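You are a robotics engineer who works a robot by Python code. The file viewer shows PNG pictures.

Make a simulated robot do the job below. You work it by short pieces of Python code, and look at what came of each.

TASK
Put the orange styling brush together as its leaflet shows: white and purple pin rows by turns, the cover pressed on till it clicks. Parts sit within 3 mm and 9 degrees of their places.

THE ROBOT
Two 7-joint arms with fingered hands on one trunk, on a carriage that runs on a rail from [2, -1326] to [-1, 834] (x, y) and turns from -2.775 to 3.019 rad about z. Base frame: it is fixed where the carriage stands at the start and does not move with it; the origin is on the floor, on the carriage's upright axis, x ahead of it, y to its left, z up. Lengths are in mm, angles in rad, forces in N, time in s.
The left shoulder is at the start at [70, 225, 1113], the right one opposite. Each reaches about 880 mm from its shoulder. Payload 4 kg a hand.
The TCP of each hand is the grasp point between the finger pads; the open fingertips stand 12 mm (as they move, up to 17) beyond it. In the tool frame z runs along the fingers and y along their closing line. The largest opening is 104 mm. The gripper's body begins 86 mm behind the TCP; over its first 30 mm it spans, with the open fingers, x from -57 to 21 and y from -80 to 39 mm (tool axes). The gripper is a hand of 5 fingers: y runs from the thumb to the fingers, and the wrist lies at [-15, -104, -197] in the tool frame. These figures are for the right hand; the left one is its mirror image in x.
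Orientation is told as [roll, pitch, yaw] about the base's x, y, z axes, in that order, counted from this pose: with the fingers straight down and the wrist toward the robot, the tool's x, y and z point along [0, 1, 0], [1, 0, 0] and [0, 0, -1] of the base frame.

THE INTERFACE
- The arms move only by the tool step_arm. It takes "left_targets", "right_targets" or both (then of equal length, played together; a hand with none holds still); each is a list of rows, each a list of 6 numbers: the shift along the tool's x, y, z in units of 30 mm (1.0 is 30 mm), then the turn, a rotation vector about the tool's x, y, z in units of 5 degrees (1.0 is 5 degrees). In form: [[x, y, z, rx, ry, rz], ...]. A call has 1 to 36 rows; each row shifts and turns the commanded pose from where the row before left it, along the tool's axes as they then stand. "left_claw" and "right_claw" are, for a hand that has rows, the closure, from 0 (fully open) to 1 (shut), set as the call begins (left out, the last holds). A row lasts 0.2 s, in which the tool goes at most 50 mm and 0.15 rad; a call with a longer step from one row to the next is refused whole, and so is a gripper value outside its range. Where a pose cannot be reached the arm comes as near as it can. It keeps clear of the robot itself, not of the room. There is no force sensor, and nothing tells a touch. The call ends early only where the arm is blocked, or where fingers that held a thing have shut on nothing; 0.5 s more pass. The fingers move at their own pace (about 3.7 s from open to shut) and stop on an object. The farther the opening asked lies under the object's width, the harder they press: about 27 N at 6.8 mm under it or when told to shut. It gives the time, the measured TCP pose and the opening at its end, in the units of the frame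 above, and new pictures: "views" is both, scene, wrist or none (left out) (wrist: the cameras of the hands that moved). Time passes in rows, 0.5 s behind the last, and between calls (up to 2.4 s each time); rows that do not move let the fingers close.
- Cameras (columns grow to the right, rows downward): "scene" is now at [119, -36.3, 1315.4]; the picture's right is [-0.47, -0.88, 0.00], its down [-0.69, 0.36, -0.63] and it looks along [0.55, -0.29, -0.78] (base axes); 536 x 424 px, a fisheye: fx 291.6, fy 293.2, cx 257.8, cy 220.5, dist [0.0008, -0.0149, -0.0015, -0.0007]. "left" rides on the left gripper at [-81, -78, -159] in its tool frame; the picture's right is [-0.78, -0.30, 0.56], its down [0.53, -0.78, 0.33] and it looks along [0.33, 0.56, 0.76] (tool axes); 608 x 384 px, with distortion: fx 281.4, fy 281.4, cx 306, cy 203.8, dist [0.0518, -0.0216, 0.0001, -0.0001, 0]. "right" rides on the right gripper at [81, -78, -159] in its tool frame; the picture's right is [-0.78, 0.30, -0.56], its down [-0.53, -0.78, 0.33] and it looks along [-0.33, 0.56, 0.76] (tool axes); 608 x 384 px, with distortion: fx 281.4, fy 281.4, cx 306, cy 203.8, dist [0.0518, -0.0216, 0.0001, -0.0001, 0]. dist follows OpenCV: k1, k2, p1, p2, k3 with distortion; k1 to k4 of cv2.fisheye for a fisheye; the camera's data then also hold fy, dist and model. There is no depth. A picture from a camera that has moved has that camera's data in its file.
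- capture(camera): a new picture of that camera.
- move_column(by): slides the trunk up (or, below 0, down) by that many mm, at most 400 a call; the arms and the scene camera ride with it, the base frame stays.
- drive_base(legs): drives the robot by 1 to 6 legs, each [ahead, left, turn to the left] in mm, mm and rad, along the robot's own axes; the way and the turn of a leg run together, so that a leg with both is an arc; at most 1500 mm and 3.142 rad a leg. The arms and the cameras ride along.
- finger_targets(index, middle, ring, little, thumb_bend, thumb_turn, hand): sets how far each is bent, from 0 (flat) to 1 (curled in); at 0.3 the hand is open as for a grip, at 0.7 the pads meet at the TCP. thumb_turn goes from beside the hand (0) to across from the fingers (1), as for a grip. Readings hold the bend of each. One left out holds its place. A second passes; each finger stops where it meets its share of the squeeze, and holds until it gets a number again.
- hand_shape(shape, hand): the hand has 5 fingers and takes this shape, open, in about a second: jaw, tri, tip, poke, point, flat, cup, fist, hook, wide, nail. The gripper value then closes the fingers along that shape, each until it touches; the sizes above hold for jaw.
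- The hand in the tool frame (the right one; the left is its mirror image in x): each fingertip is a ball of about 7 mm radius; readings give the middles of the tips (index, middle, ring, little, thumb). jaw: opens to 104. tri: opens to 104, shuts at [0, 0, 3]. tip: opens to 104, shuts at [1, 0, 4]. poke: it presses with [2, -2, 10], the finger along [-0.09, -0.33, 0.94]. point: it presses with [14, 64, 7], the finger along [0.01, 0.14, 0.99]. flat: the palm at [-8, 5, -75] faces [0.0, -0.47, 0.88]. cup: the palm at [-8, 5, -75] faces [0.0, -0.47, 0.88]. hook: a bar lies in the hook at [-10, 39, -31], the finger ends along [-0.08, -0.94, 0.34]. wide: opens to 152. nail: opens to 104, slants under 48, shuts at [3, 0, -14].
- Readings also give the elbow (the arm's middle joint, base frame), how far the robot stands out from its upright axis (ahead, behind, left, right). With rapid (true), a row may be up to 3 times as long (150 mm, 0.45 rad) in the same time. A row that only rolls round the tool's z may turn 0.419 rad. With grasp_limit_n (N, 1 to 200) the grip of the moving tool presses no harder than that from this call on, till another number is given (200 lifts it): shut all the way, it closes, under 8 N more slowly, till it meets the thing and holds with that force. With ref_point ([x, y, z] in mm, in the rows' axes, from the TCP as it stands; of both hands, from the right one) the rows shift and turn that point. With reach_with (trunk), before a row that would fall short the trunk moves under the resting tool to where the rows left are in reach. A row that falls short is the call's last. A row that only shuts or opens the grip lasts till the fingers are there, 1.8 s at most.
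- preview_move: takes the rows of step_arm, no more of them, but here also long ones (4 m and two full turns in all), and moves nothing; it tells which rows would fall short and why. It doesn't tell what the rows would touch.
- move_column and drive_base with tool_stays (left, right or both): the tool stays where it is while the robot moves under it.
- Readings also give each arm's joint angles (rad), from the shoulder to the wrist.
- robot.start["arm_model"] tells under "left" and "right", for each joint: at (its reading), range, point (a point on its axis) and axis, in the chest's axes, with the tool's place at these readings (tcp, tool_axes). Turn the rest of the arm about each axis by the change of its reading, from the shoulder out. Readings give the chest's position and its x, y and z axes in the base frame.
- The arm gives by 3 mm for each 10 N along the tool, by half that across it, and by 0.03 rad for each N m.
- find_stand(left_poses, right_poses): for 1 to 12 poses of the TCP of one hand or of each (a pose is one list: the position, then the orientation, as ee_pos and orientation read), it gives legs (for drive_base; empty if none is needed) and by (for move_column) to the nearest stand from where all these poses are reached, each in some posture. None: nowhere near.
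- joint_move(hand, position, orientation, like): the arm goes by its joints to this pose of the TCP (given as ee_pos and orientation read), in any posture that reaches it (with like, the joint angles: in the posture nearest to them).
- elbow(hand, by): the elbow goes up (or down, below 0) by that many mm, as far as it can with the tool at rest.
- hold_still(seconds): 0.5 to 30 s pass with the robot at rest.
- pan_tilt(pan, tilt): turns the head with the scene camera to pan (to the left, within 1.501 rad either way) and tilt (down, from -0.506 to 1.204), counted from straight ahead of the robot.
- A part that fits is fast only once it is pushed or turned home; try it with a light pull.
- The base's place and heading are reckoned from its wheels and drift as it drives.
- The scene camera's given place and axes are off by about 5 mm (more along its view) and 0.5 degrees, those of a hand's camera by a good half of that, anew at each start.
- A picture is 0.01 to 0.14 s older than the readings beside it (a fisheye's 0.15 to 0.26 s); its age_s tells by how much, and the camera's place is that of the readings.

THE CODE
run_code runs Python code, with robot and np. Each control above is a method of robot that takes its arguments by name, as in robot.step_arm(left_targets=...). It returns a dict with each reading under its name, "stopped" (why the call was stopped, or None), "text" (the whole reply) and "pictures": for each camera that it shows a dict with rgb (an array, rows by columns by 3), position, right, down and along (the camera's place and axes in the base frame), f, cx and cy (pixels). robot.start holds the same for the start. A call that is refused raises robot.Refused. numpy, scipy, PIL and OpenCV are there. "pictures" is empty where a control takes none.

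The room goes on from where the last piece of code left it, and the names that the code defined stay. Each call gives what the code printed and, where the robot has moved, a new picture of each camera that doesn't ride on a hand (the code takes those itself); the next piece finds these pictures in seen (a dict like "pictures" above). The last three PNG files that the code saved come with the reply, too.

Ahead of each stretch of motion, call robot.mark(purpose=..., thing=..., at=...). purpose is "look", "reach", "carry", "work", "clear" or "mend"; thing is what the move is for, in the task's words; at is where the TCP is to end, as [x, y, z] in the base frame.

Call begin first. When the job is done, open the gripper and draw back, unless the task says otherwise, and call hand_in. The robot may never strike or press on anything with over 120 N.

Request:
begin()

```text
The code runs in /workdir/runs/start0.
clock: 0.0
left_ee_pos: [559.9, 73.5, 1116.7]
left_orientation: [0.0, -0.001, 0.002]
left_finger_gap: 103.7
left_shape: jaw
left_bend: [0.3, 0.3, 0.3, 0.3, 0.3, 0.97]
left_fingertips: [[-6.1, 58.5, 3.0], [11.6, 59.5, 4.2], [27.9, 60.5, -0.2], [43.8, 57.1, -18.8], [0.5, -58.9, 2.2]]
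left_joint angles: [1.646, 0.433, -1.037, 1.74, 1.084, -1.89, 1.087]
left_elbow: [383.6, 353.6, 1145.8]
right_ee_pos: [381.5, -364.7, 1178.2]
right_orientation: [-0.001, -0.001, 0.001]
right_finger_gap: 103.8
right_shape: jaw
right_bend: [0.3, 0.3, 0.3, 0.3, 0.3, 0.97]
right_fingertips: [[6.1, 57.6, 2.6], [-11.4, 59.0, 4.3], [-28.2, 58.8, 0.5], [-43.2, 56.9, -19.3], [0.2, -59.1, 2.2]]
right_joint angles: [0.487, 2.073, 0.141, 2.084, -1.147, 1.302, -2.609]
right_elbow: [10.2, -521.6, 1268.5]
trunk travel left (down, up): [-608.0, 332.0]
robot x, y, heading: [1.9, -0.6, 0.003]
stands out: [636.0, 228.0, 1054.0, 1546.0]
chest position: [-1.1, -0.1, 1113.2]
chest axes: [[1.0, 0.0, 0.0], [0.0, 1.0, 0.0], [0.0, 0.0, 1.0]]
head pan, tilt: [-0.485, 0.895]
at 0 s; pictures: scene
```

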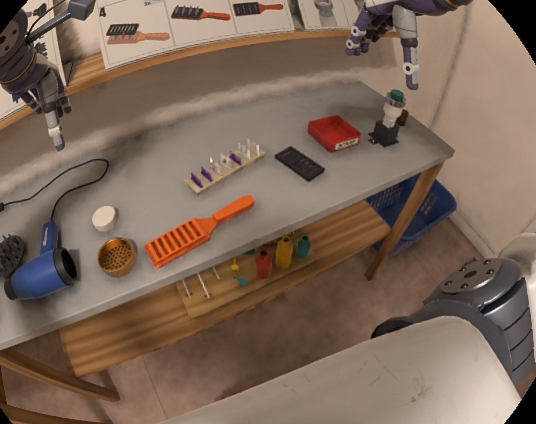

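```python
import numpy as np, cv2, json
from PIL import Image
print({k:(v if k!='pictures' else list(v.keys())) for k,v in robot.start.items() if k!='text'})
def save(p,name,scale=2,crop=None):
    im=p['rgb']
    if crop: im=im[crop[1]:crop[3],crop[0]:crop[2]]
    Image.fromarray(cv2.resize(im,None,fx=scale,fy=scale,interpolation=cv2.INTER_CUBIC)).save(name)
P={}
for c in ['scene','left','right']:
    r=robot.capture(camera=c); p=r['pictures'][c]; P[c]=p
    print(c,{k:v for k,v in p.items() if k!='rgb'})
    save(p,c+'.png',2.5 if c=='scene' else 2)
```

```text
{'stopped': None, 'clock': 0.0, 'left_ee_pos': [559.9, 73.5, 1116.7], 'left_orientation': [0.0, -0.001, 0.002], 'left_finger_gap': 103.7, 'left_shape': 'jaw', 'left_bend': [0.3, 0.3, 0.3, 0.3, 0.3, 0.97], 'left_fingertips': [[-6.1, 58.5, 3.0], [11.6, 59.5, 4.2], [27.9, 60.5, -0.2], [43.8, 57.1, -18.8], [0.5, -58.9, 2.2]], 'left_joint angles': [1.646, 0.433, -1.037, 1.74, 1.084, -1.89, 1.087], 'left_elbow': [383.6, 353.6, 1145.8], 'right_ee_pos': [381.5, -364.7, 1178.2], 'right_orientation': [-0.001, -0.001, 0.001], 'right_finger_gap': 103.8, 'right_shape': 'jaw', 'right_bend': [0.3, 0.3, 0.3, 0.3, 0.3, 0.97], 'right_fingertips': [[6.1, 57.6, 2.6], [-11.4, 59.0, 4.3], [-28.2, 58.8, 0.5], [-43.2, 56.9, -19.3], [0.2, -59.1, 2.2]], 'right_joint angles': [0.487, 2.073, 0.141, 2.084, -1.147, 1.302, -2.609], 'right_elbow': [10.2, -521.6, 1268.5], 'trunk travel left (down, up)': [-608.0, 332.0], 'robot x, y, heading': [1.9, -0.6, 0.003], 'stands out': [636.0, 228.0, 1054.0, 1546.0], 'chest position': [-1.1, -0.1, 1113.2], 'chest axes': [[1.0, 0.0, 0.0], [0.0, 1.0, 0.0], [0.0, 0.0, 1.0]], 'head pan, tilt': [-0.485, 0.895], 'pictures': ['scene', 'right', 'left'], 'arm_model': {'left': {'at': [1.64585, 0.43267, -1.03585,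 1.74097, 1.08472, -1.89002, 1.08769], 'range': [[-1.15192, 2.96706], [-0.40143, 2.56563], [-2.56563, 2.56563], [0.03491, 2.51327], [-2.86234, 2.86234], [-2.00713, 2.00713], [-3.00197, 3.00197]], 'point': [[70.0, 155.0, 0.0], [70.0, 225.0, 0.0], [162.3, 267.8, 7.0], [384.2, 351.9, 33.9], [419.9, 271.5, 89.9], [455.5, 88.5, 202.2], [488.6, 88.5, 158.3]], 'axis': [[0.0, -1.0, 0.0], [-0.0751, 0.0, 0.9972], [-0.9053, -0.4193, -0.0682], [0.2777, -0.4628, -0.8418], [-0.1635, 0.8407, -0.5161], [-0.7072, -0.4647, -0.5328], [-0.6017, -0.0001, 0.7987]], 'slides': [False, False, False, False, False, False, False], 'tcp': [559.9, 73.5, 5.0], 'tool_axes': [[-0.0002, 1.0, -0.0001], [1.0, 0.0002, -0.0001], [-0.0001, -0.0001, -1.0]]}, 'right': {'at': [0.48607, 2.07363, 0.14102, 2.08392, -1.14616, 1.30289, -2.60962], 'range': [[-1.15192, 2.96706], [-0.40143, 2.56563], [-2.56563, 2.56563], [0.03491, 2.51327], [-2.86234, 2.86234], [-2.00713, 2.00713], [-3.00197, 3.00197]], 'point': [[70.0, -155.0, 0.0], [70.0, -225.0, 0.0], [47.0, -314.4, 43.5], [9.8, -521.6, 156.3], [98.2, -486.1, 198.9], [277.3, -379.7, 261.7], [310.3, -379.6, 217.8]], 'axis': [[0.0, -1.0, 0.0], [-0.8841, 0.0, -0.4672], [-0.2251, -0.8763, 0.426], [-0.5296, 0.4771, 0.7014], [0.823, 0.4892, 0.2887], [-0.4053, 0.8619, -0.3049], [0.6016, 0.0004, -0.7988]], 'slides': [False, False, False, False, False, False, False], 'tcp': [381.7, -364.6, 64.4], 'tool_axes': [[-0.0002, 1.0, 0.0003], [1.0, 0.0002, -0.0002], [-0.0002, 0.0003, -1.0]]}}}
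scene {'position': array([ 119. ,  -36.3, 1315.4]), 'right': array([-0.466 , -0.8848,  0.    ]), 'down': array([-0.6907,  0.3637, -0.6251]), 'along': array([ 0.553 , -0.2913, -0.7806]), 'f': 291.6, 'cx': 257.8, 'cy': 220.5, 'fy': 293.2, 'dist': array([ 0.0008, -0.0149, -0.0015, -0.0007]), 'model': 'fisheye', 'age_s': 0.235}
left {'position': array([ 482.7,   -7. , 1277.1]), 'right': array([-0.2958, -0.776 , -0.557 ]), 'down': array([-0.7758,  0.5354, -0.3341]), 'along': array([ 0.5575,  0.3333, -0.7604]), 'f': 281.4, 'cx': 306.0, 'cy': 203.8, 'fy': 281.4, 'dist': array([ 0.0518, -0.0216,  0.0001, -0.0001,  0.    ]), 'model': 'radial', 'age_s': 0.025}
right {'position': array([ 304.3, -283.7, 1336.8]), 'right': array([ 0.2958, -0.7757,  0.5574]), 'down': array([-0.7759, -0.5355, -0.3335]), 'along': array([ 0.5571, -0.3338, -0.7604]), 'f': 281.4, 'cx': 306.0, 'cy': 203.8, 'fy': 281.4, 'dist': array([ 0.0518, -0.0216,  0.0001, -0.0001,  0.    ]), 'model': 'radial', 'age_s': 0.029}
at 0 s; pictures: scene.png, left.png, right.png
```

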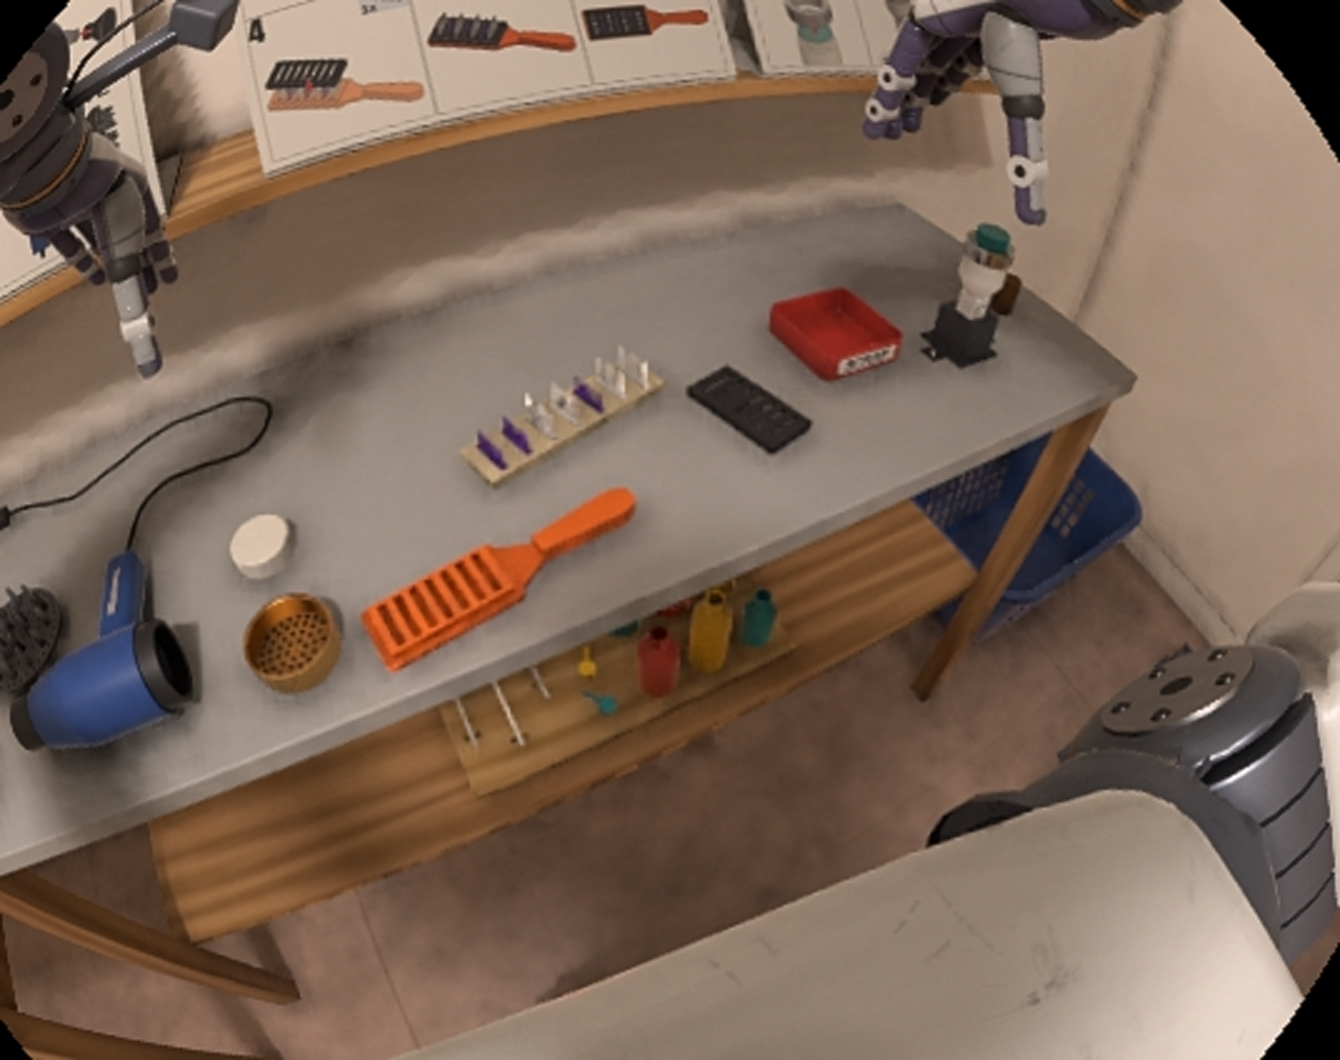

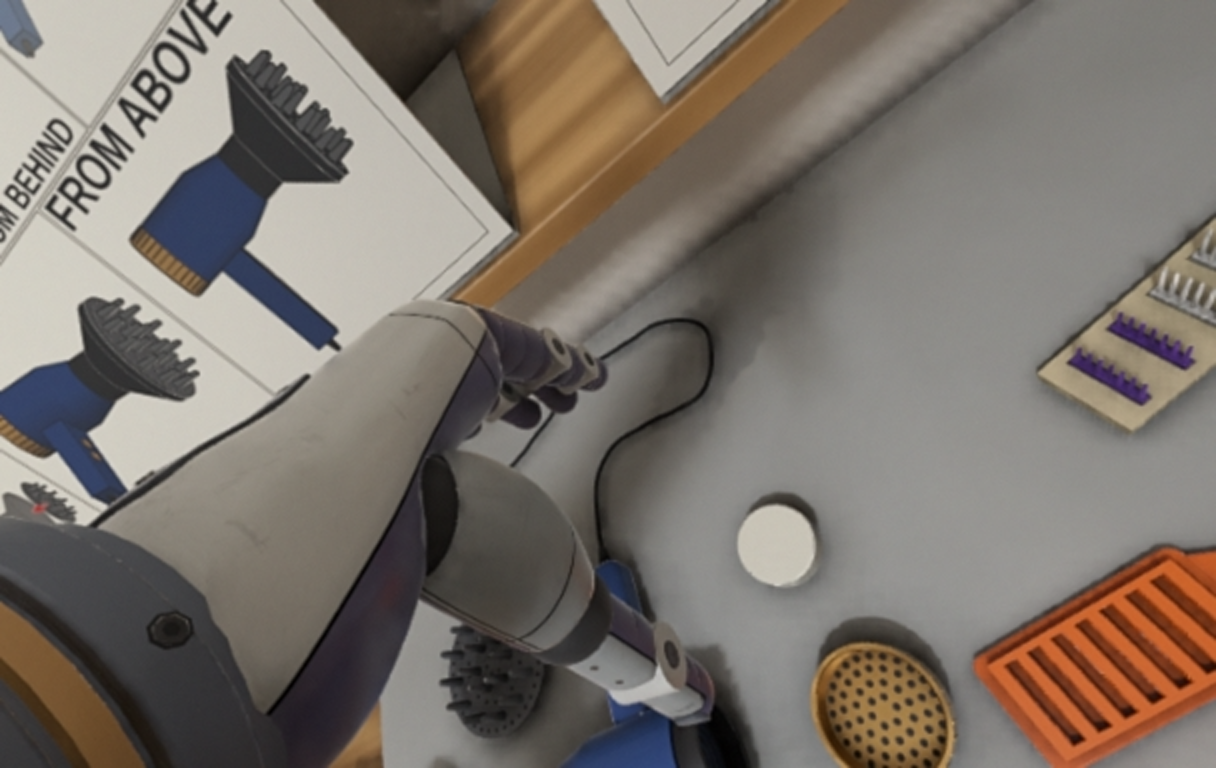

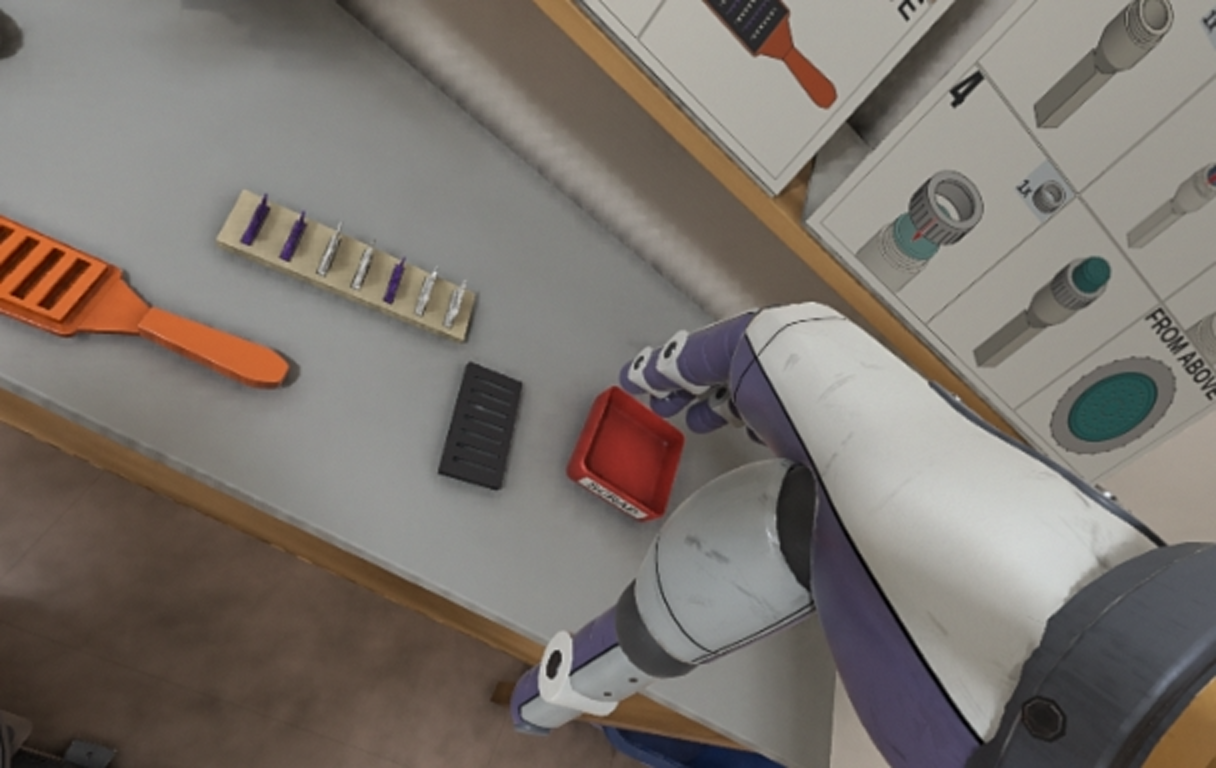

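```python
robot.mark(purpose="look", thing="leaflet of the orange styling brush", at=[381.5,-364.7,1178.2])
r=robot.pan_tilt(pan=-0.36,tilt=0.25)
p=r['pictures']['scene']; P['leaf']=p
print(r['text'])
save(p,'a.png',5,crop=(120,80,420,320))
```

```text
clock: 1.4
left_ee_pos: [559.9, 73.5, 1116.8]
left_orientation: [0.0, -0.001, 0.002]
left_finger_gap: 103.7
left_shape: jaw
left_bend: [0.3, 0.3, 0.3, 0.3, 0.3, 0.97]
left_fingertips: [[-6.1, 58.5, 3.0], [11.6, 59.5, 4.2], [27.9, 60.5, -0.2], [43.8, 57.1, -18.8], [0.5, -58.9, 2.2]]
left_joint angles: [1.646, 0.433, -1.035, 1.74, 1.084, -1.89, 1.087]
left_elbow: [383.6, 353.6, 1145.8]
right_ee_pos: [381.5, -364.8, 1178.2]
right_orientation: [-0.001, -0.001, 0.001]
right_finger_gap: 103.8
right_shape: jaw
right_bend: [0.3, 0.3, 0.3, 0.3, 0.3, 0.97]
right_fingertips: [[6.1, 57.6, 2.6], [-11.4, 59.0, 4.3], [-28.2, 58.8, 0.5], [-43.2, 56.9, -19.3], [0.2, -59.1, 2.2]]
right_joint angles: [0.487, 2.073, 0.141, 2.084, -1.147, 1.304, -2.609]
right_elbow: [10.2, -521.6, 1268.5]
trunk travel left (down, up): [-608.0, 332.0]
robot x, y, heading: [1.9, -0.6, 0.003]
stands out: [636.0, 228.0, 1054.0, 1546.0]
chest position: [-1.1, -0.1, 1113.2]
chest axes: [[1.0, 0.0, 0.0], [0.0, 1.0, 0.0], [0.0, 0.0, 1.0]]
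head pan, tilt: [-0.36, 0.251]
at 1 s; pictures: scene, a.png
```

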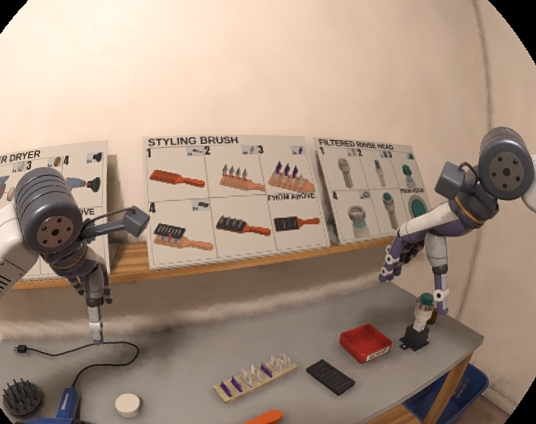

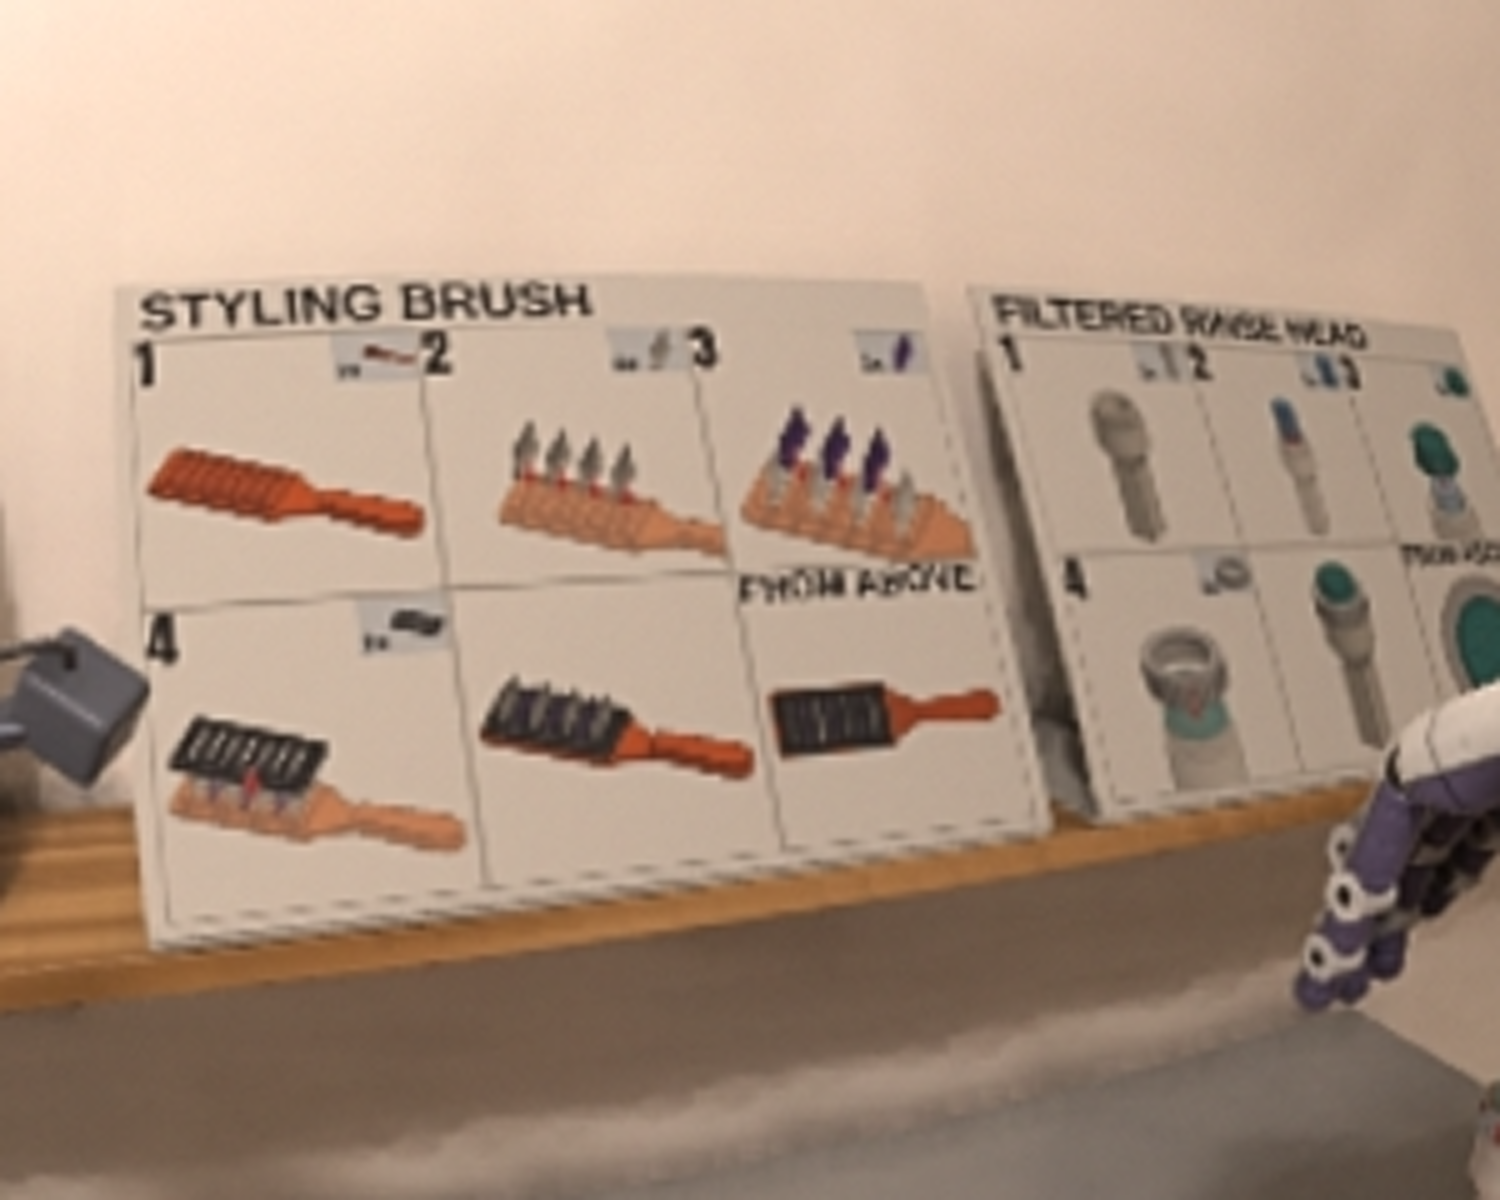

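```python
robot.mark(purpose="look", thing="brush body, pin rows and cover", at=[381.5,-364.7,1178.2])
r=robot.pan_tilt(pan=-0.45,tilt=0.80)
p=r['pictures']['scene']; P['s2']=p
print({k:v for k,v in p.items() if k!='rgb'})
def avg(c,n=6):
    ps=[robot.capture(camera=c)['pictures'][c] for i in range(n)]
    p=dict(ps[-1]); A=np.stack([q['rgb'].astype(float) for q in ps]); p['rgb']=A.mean(0).round().astype(np.uint8); p['sd']=A.std(0).mean()
    return p
P['s2']=avg('scene'); P['right']=avg('right'); P['left']=avg('left')
print(P['s2']['sd'],P['right']['sd'])
save(P['s2'],'a.png',6,crop=(130,150,360,310))
save(P['right'],'b.png',5,crop=(0,70,290,260))
save(P['left'],'c.png',6,crop=(460,90,608,384))
```

```text
{'position': array([ 124.9,  -36.4, 1323.3]), 'right': array([-0.4366, -0.8997,  0.    ]), 'down': array([-0.644 ,  0.3125, -0.6983]), 'along': array([ 0.6283, -0.3049, -0.7158]), 'f': 291.6, 'cx': 257.8, 'cy': 220.5, 'fy': 293.2, 'dist': array([ 0.0008, -0.0149, -0.0015, -0.0007]), 'model': 'fisheye', 'age_s': 0.259}
0.6606353767261579 3.2175985594536116
at 3 s; pictures: scene, a.png, b.png, c.png
```

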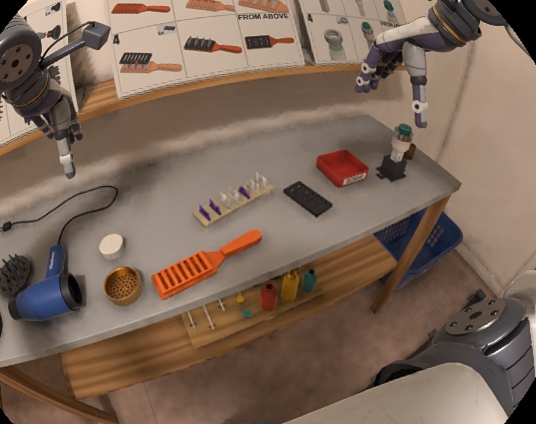

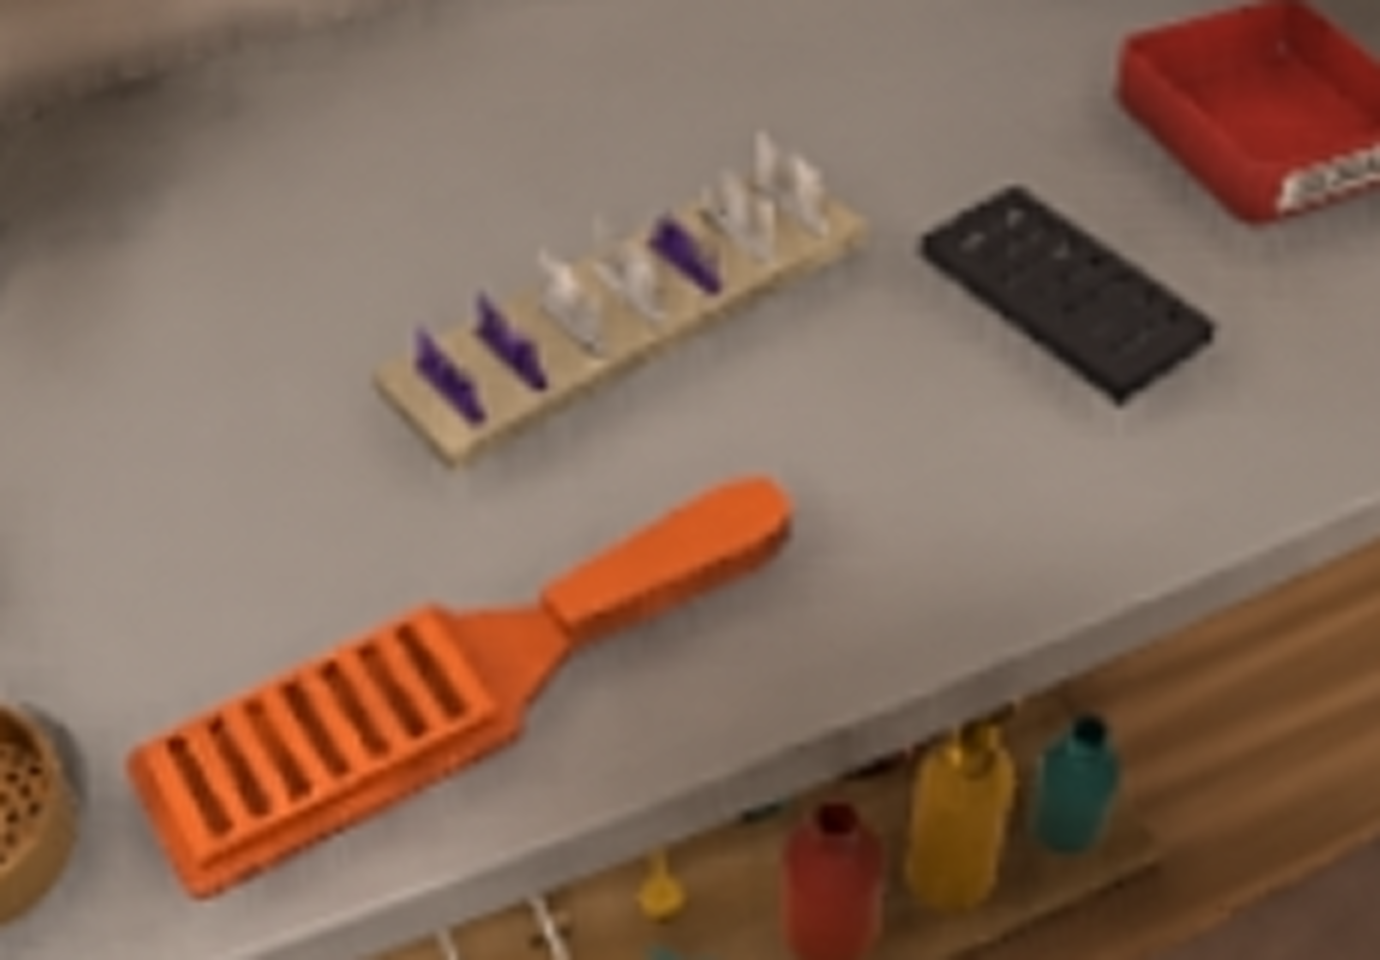

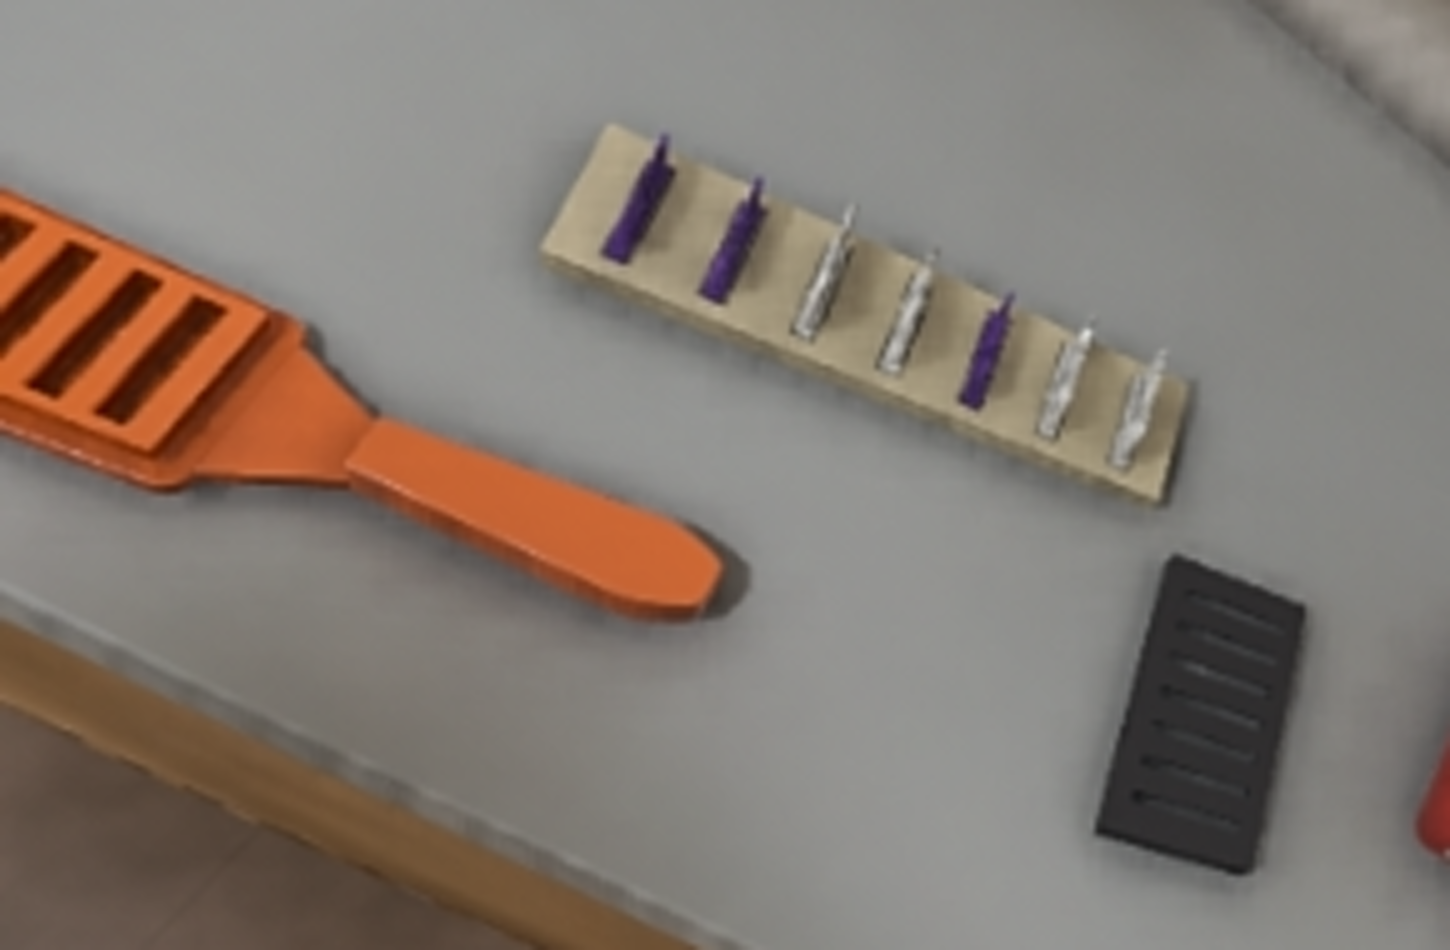

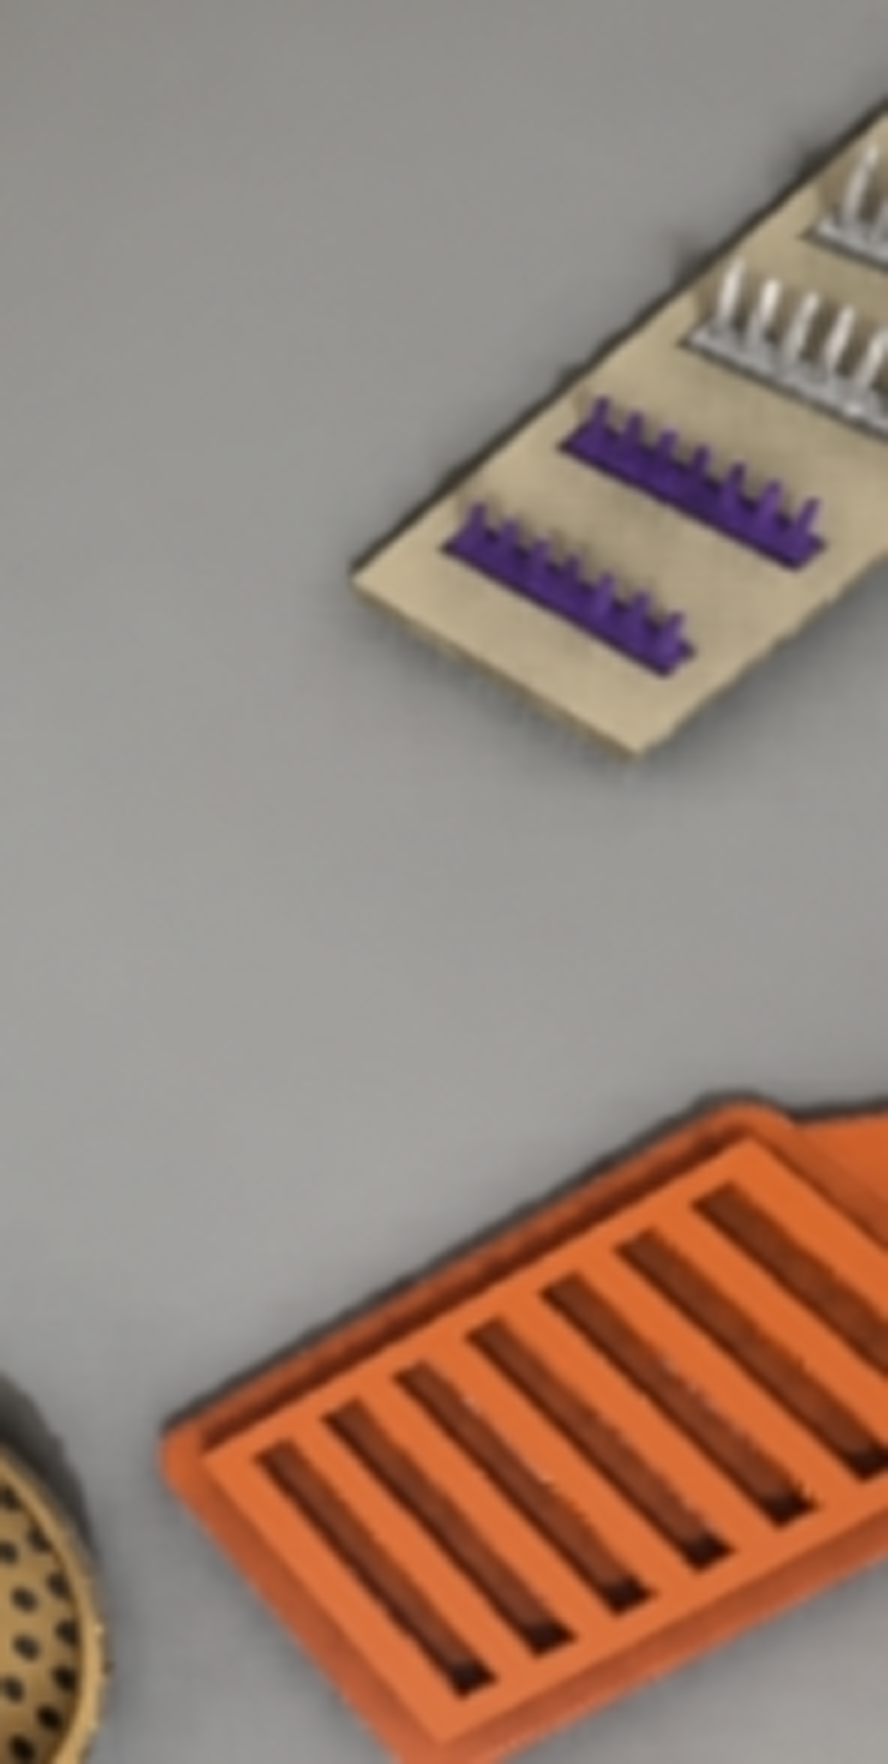

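```python
from scipy.spatial.transform import Rotation as Rot
from scipy.optimize import least_squares
np.set_printoptions(precision=2,suppress=True,linewidth=160)
def Kof(p): return np.array([[p['f'],0,p['cx']],[0,p.get('fy',p['f']),p['cy']],[0,0,1.]])
def Rc(p):
    M=np.array([p['right'],p['down'],p['along']]).T
    u,s,v=np.linalg.svd(M); return u@v
def ray(p,uv):
    uv=np.array(uv,float).reshape(-1,1,2)
    if p['model']=='fisheye': n=cv2.fisheye.undistortPoints(uv,Kof(p),np.array(p['dist']))
    else: n=cv2.undistortPointsIter(uv,Kof(p),np.array(p['dist']),None,None,(3,50,1e-8))
    n=n.reshape(-1,2); d=np.c_[n,np.ones(len(n))]@Rc(p).T
    return (d/np.linalg.norm(d,axis=1,keepdims=True)).squeeze()
def proj(p,X):
    X=np.array(X,float); sh=X.shape[:-1]
    c=(X.reshape(-1,3)-p['position'])@Rc(p)
    x=c[:,0]/c[:,2]; y=c[:,1]/c[:,2]; r2=x*x+y*y; k=p['dist']
    if p['model']=='fisheye':
        r=np.sqrt(r2)+1e-12; t=np.arctan(r); s=t*(1+k[0]*t**2+k[1]*t**4+k[2]*t**6+k[3]*t**8)/r; xd=x*s; yd=y*s
    else:
        s=1+k[0]*r2+k[1]*r2**2+k[4]*r2**3
        xd=x*s+2*k[2]*x*y+k[3]*(r2+2*x*x); yd=y*s+k[2]*(r2+2*y*y)+2*k[3]*x*y
    return np.stack([p['f']*xd+p['cx'],p['fy']*yd+p['cy']],-1).reshape(*sh,2)
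def onz(p,uv,z):
    d=ray(p,uv); d=np.atleast_2d(d); return (p['position']+d*((z-p['position'][2])/d[:,2:3])).squeeze()
def tri(*obs):
    A=np.zeros((3,3));b=np.zeros(3)
    for p,uv in obs:
        d=ray(p,uv); M=np.eye(3)-np.outer(d,d); A+=M; b+=M@p['position']
    X=np.linalg.solve(A,b)
    return X,[np.round(proj(p,X)-np.array(uv),1).tolist() for p,uv in obs]
def U(x,y,s,c): return ((x+.5)/s-.5+c[0],(y+.5)/s-.5+c[1])
S=lambda x,y:(P['s2'],U(x,y,6,(130,150)))
Rr=lambda x,y:(P['right'],U(x,y,5,(0,70)))
L=lambda x,y:(P['left'],U(x,y,6,(460,90)))
print('rack far-left',tri(S(375,375),Rr(610,124),L(352,580)))
print('rack near-left',tri(S(453,452),Rr(541,247),L(638,750)))
print('rack near-right',tri(S(869,222),Rr(1160,497)))
print('block far-right',tri(S(432,607),Rr(268,318),L(750,1137)))
print('block near-right',tri(S(497,708),Rr(152,450)))
print('block far-left',tri(S(145,752),L(205,1460)))
print('block near-left',tri(S(203,860),L(443,1742)))
print('cover',tri(S(920,243),Rr(1172,555)),tri(S(1015,185),Rr(1307,605)),tri(S(1215,322),Rr(1252,872)),tri(S(1122,390),Rr(1098,828)))
print('purple pin top far',tri(S(420,328),Rr(664,136),L(478,506)))
print('purple2 pin top far',tri(S(484,294),Rr(759,179),L(603,398)))
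print('white pin top far',tri(S(545,252),Rr(851,206),L(738,258)))
print('handle',tri(S(543,597),Rr(380,419)),tri(S(572,625),Rr(348,461)))
```

```text
rack far-left (array([ 623.18, -106.98,  859.46]), [[-0.5, 0.2], [0.0, 0.2], [0.8, -0.6]])
rack near-left (array([ 568.64, -120.99,  861.37]), [[-0.7, 0.3], [0.1, 0.1], [1.4, -0.8]])
rack near-right (array([ 615.14, -318.99,  866.15]), [[-0.5, -0.3], [-0.0, 0.7]])
block far-right (array([503.76, -90.66, 860.87]), [[-0.9, 0.3], [0.8, 0.2], [1.8, -0.1]])
block near-right (array([454.25, -97.99, 862.61]), [[-0.2, -0.2], [0.0, 0.4]])
block far-left (array([488.32,  15.6 , 858.34]), [[0.2, -0.1], [-0.3, 0.2]])
block near-left (array([439.23,   7.73, 859.86]), [[-0.0, 0.0], [0.1, -0.0]])
cover (array([ 599.05, -334.44,  861.43]), [[-0.5, -0.4], [0.0, 0.8]]) (array([ 612.46, -389.12,  864.2 ]), [[-0.4, -0.3], [0.0, 0.7]]) (array([ 502.68, -416.03,  864.53]), [[-0.4, -0.2], [0.1, 0.6]]) (array([ 488.74, -360.52,  863.13]), [[-0.6, -0.4], [0.1, 1.0]])
purple pin top far (array([ 617.55, -126.7 ,  880.06]), [[-0.6, 0.4], [0.1, 0.0], [1.3, -0.9]])
purple2 pin top far (array([ 624.36, -154.38,  880.48]), [[-0.9, 0.5], [0.2, 0.1], [1.9, -1.2]])
white pin top far (array([ 632.01, -182.12,  886.73]), [[-1.2, -0.0], [0.9, 0.7], [1.9, -0.0]])
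handle (array([ 491.63, -127.84,  862.6 ]), [[-0.5, -0.4], [0.1, 1.0]]) (array([ 474.82, -131.54,  865.29]), [[-0.8, -0.6], [0.1, 1.4]])
at 3 s; pictures: none, as the robot has not moved
```

```python
R0=np.array([[0,1,0],[1,0,0],[0,0,-1.]]).T
def Rof(o): return Rot.from_euler('xyz',o).as_matrix()@R0
def Oof(R): return Rot.from_matrix(R@R0.T).as_euler('xyz')
def Ry(deg): return Rof([0,0,np.radians(deg)])
CMD={h:(np.array(robot.start[h+'_ee_pos']),Rof(robot.start[h+'_orientation'])) for h in ['left','right']}
def rows_from(h,poses):
    p,R=CMD[h]; rows=[]
    for q,Q in poses:
        rows.append([*(R.T@(q-p)/30),*(np.degrees(Rot.from_matrix(R.T@Q).as_rotvec())/5)]); p,R=q,Q
    return [[float(x) for x in r] for r in rows]
def path(h,pts,Rend=None,v=30,w=0.10,n=None,rot=(0,1),blend=25):
    p0,Ra=CMD[h]; Rend=Ra if Rend is None else Rend
    W=[p0]+[np.array(q,float) for q in pts]; C=[W[0]]
    for i in range(1,len(W)-1):
        a=W[i-1]-W[i]; b=W[i+1]-W[i]; la=np.linalg.norm(a); lb=np.linalg.norm(b)
        A=W[i]+a/la*min(blend,la*.5); B=W[i]+b/lb*min(blend*2,lb*.5)
        C+=[(1-t)**2*A+2*t*(1-t)*W[i]+t*t*B for t in np.linspace(0,1,15)]
    C=np.array(C+[W[-1]]); s=np.r_[0,np.cumsum(np.linalg.norm(np.diff(C,axis=0),axis=1)+1e-9)]
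    rv=Rot.from_matrix(Rend@Ra.T).as_rotvec()
    if n is None: n=int(max(1,np.ceil(1.35*s[-1]/v),np.ceil(1.4*np.linalg.norm(rv)/w/(rot[1]-rot[0]))))
    out=[]
    for t in np.arange(1,n+1)/n:
        e=0.35*t+0.65*(3*t*t-2*t**3)
        q=np.array([np.interp(e*s[-1],s,C[:,k]) for k in range(3)])
        f=np.clip((e-rot[0])/(rot[1]-rot[0]),0,1)
        out.append((q,Rot.from_rotvec(rv*f).as_matrix()@Ra))
    return out
LOG=[]
def show(r,h='right'):
    print(h,'t',r['clock'],'stop',r['stopped'],'pos',r[h+'_ee_pos'],'ori',np.degrees(r[h+'_orientation']),'err',np.array(r[h+'_ee_pos'])-CMD[h][0],'gap',r[h+'_finger_gap'],'tips',r[h+'_fingertips'][0],r[h+'_fingertips'][4])
def play(h,poses,claw=None,**kw):
    global last
    a={h+'_targets':rows_from(h,poses)}
    if claw is not None: a[h+'_claw']=float(claw)
    r=robot.step_arm(**a,**kw); CMD[h]=poses[-1]; last=r; LOG.append((h,CMD[h],{k:v for k,v in r.items() if k!='pictures'})); show(r,h)
    if r['stopped']: print(r['text'])
    return r
def go(h,pts,Rend=None,claw=None,lim=None,hold=0,**kw):
    ps=path(h,pts,Rend,**kw); ps+= [ps[-1]]*hold
    return play(h,ps,claw,**({'grasp_limit_n':lim} if lim else {}))
# shelf edge
print(tri((P['s2'],(119,98)),(P['left'],(333,49))), tri((P['s2'],(304,65)),(P['right'],(388,97))))
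poses=[(np.array([610,-186,960.]),Ry(13.5)),(np.array([610,-186,880.]),Ry(13.5)),(np.array([478,-85,880.]),Ry(8.5)),(np.array([465,0,880.]),Ry(8.5)),(np.array([640,-300,880.]),Ry(13.5)),(np.array([550,-375,870.]),Ry(103.5)),(np.array([470,-40,880.]),Ry(8.5))]
print(robot.preview_move(right_targets=rows_from('right',poses))['text'])
poses[5]=(np.array([550,-375,870.]),Ry(-76.5))
print(robot.preview_move(right_targets=rows_from('right',poses))['text'])
```

```text
(array([ 681.02,  -15.21, 1145.84]), [[-0.9, 0.5], [1.7, -2.3]]) (array([ 692.77, -431.92, 1139.54]), [[0.0, 0.0], [0.0, -0.1]])
right hand would fall short: row 4, 5, 6, 7 (row 4: joint 1, 2 at its end (1 is at the shoulder); short by 84.0 mm and 0.0 rad; another posture of the arm reaches the last pose; with reach_with the robot looks for a place from which the rows are in reach)
right fingertips at the last pose, as now bent (base frame): [[527.0, -25.0, 876.0], [530.0, -42.0, 875.0], [533.0, -59.0, 879.0], [533.0, -74.0, 898.0], [412.0, -48.0, 877.0]]
right hand would fall short: row 4, 5, 7 (row 4: joint 1, 2 at its end (1 is at the shoulder); short by 84.0 mm and 0.0 rad; another posture of the arm reaches the last pose; with reach_with the robot looks for a place from which the rows are in reach)
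right fingertips at the last pose, as now bent (base frame): [[527.0, -25.0, 876.0], [530.0, -42.0, 875.0], [533.0, -59.0, 879.0], [533.0, -74.0, 898.0], [412.0, -48.0, 877.0]]
at 3 s; pictures: scene
```

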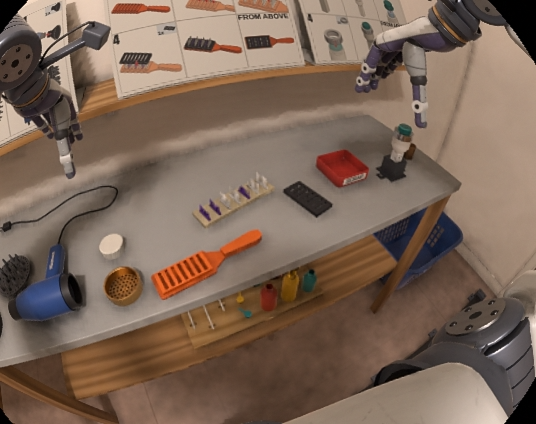

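```python
AM=robot.start['arm_model']
def fk(h,q,full=False):
    m=AM[h]; R=np.eye(3); t=np.zeros(3); pts=[]; axs=[]
    for i in range(7):
        a=np.array(m['axis'][i]); a=a/np.linalg.norm(a); c=np.array(m['point'][i])
        pts.append(R@c+t); axs.append(R@a)
        Q=cv2.Rodrigues(a*(q[i]-m['at'][i]))[0]
        t=R@(c-Q@c)+t; R=R@Q
    p=R@np.array(m['tcp'])+t; T=R@np.array(m['tool_axes']).T
    return (p,T,np.array(pts),np.array(axs)) if full else (p,T)
def ikstep(h,q,p,R,it=30,ns=0.05):
    rg=np.array(AM[h]['range']); q=np.array(q,float)
    for k in range(it):
        a,T,pts,axs=fk(h,q,True)
        e=np.r_[(p-a)/300,cv2.Rodrigues(R@T.T)[0].ravel()]
        J=np.r_[np.cross(axs,a-pts).T/300,axs.T]
        Jp=J.T@np.linalg.inv(J@J.T+1e-4*np.eye(6))
        g=np.exp(-(q-rg[:,0])/.25)-np.exp(-(rg[:,1]-q)/.25)
        dq=Jp@e+(np.eye(7)-Jp@J)@g*(ns*6 if k<it-4 else 0)
        q=np.clip(q+dq*min(1,.2/(np.abs(dq).max()+1e-9)),rg[:,0],rg[:,1])
    return q,np.linalg.norm(e[:3])*300,np.minimum(q-rg[:,0],rg[:,1]-q).min(),np.linalg.svd(J)[1][-1]
key=[([610,-186,880.],13.5),([478,-85,880.],8.5),([465,0,880.],8.5),([465,0,940.],8.5),([640,-300,880.],13.5),([550,-375,870.],-76.5),([550,-375,870.],13.5),([550,-375,870.],103.5)]
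for by,dz in [(0,0),(0,100),(0,200),(100,0),(100,100),(100,200),(200,0),(200,100),(200,200)]:
    q=np.array(AM['right']['at']); o=[]
    for pp,yw in key:
        q,e,m,sv=ikstep('right',q,np.array(pp)-[0,by,1113+dz],Ry(yw),60)
        o.append((round(e),round(m,2),round(sv,2)))
        if pp==[465,0,880.]: qq=q.copy()
    print(by,dz,[tuple(map(float,x)) for x in o],qq)
print(robot.find_stand(right_poses=[[*pp,0,0,float(np.radians(y))] for pp,y in key[:6]])['text'])
```

```text
0 0 [(0.0, 0.08, 0.21), (8.0, 0.0, 0.35), (95.0, 0.0, 0.39), (68.0, 0.0, 0.41), (0.0, 0.16, 0.16), (0.0, 0.14, 0.43), (0.0, 0.36, 0.15), (334.0, 0.0, 0.35)] [-1.15  2.57  1.11  2.17 -2.17  1.2  -1.27]
0 100 [(42.0, 0.0, 0.22), (83.0, 0.0, 0.36), (170.0, 0.0, 0.39), (121.0, 0.0, 0.39), (15.0, 0.0, 0.09), (20.0, 0.0, 0.38), (0.0, 0.12, 0.17), (67.0, 0.0, 0.28)] [-1.15  2.57  0.89  2.16 -2.45  1.14 -1.03]
0 200 [(179.0, 0.0, 0.29), (199.0, 0.0, 0.39), (270.0, 0.0, 0.41), (208.0, 0.0, 0.39), (185.0, 0.0, 0.22), (139.0, 0.0, 0.34), (162.0, 0.0, 0.24), (195.0, 0.0, 0.27)] [-1.15  2.57  0.74  2.12 -2.71  1.16 -0.8 ]
100 0 [(0.0, 0.22, 0.16), (0.0, 0.22, 0.3), (0.0, 0.01, 0.34), (0.0, 0.06, 0.35), (2.0, 0.0, 0.21), (0.0, 0.25, 0.39), (8.0, 0.0, 0.22), (454.0, 0.0, 0.05)] [-1.05  2.56  0.87  2.29 -2.24  1.01 -1.35]
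100 100 [(0.0, 0.0, 0.17), (4.0, 0.0, 0.34), (67.0, 0.0, 0.36), (7.0, 0.0, 0.35), (0.0, 0.03, 0.24), (0.0, 0.02, 0.34), (0.0, 0.19, 0.23), (139.0, 0.0, 0.2)] [-1.15  2.57  0.71  2.21 -2.58  0.99 -1.09]
100 200 [(170.0, 0.0, 0.27), (122.0, 0.0, 0.37), (187.0, 0.0, 0.39), (113.0, 0.0, 0.37), (161.0, 0.0, 0.1), (128.0, 0.0, 0.28), (104.0, 0.0, 0.12), (249.0, 0.0, 0.2)] [-1.15  2.57  0.58  2.12 -2.85  1.01 -0.85]
200 0 [(0.0, 0.09, 0.19), (0.0, 0.27, 0.25), (0.0, 0.18, 0.29), (0.0, 0.17, 0.3), (94.0, 0.0, 0.23), (0.0, 0.29, 0.33), (26.0, 0.0, 0.22), (483.0, 0.0, 0.01)] [-0.86  2.27  0.6   2.34 -2.29  0.83 -1.56]
200 100 [(0.0, 0.02, 0.08), (0.0, 0.11, 0.29), (0.0, 0.01, 0.34), (0.0, 0.18, 0.3), (31.0, 0.0, 0.26), (0.0, 0.03, 0.28), (0.0, 0.08, 0.28), (250.0, 0.0, 0.07)] [-1.14  2.38  0.52  2.24 -2.71  0.81 -1.23]
200 200 [(168.0, 0.0, 0.18), (113.0, 0.0, 0.32), (115.0, 0.0, 0.37), (44.0, 0.0, 0.36), (190.0, 0.0, 0.21), (139.0, 0.0, 0.22), (154.0, 0.0, 0.24), (333.0, 0.0, 0.09)] [-1.15  2.53  0.44  2.1  -2.86  0.83 -0.9 ]
legs: []
by: 0.0
at 3 s; pictures: scene
```

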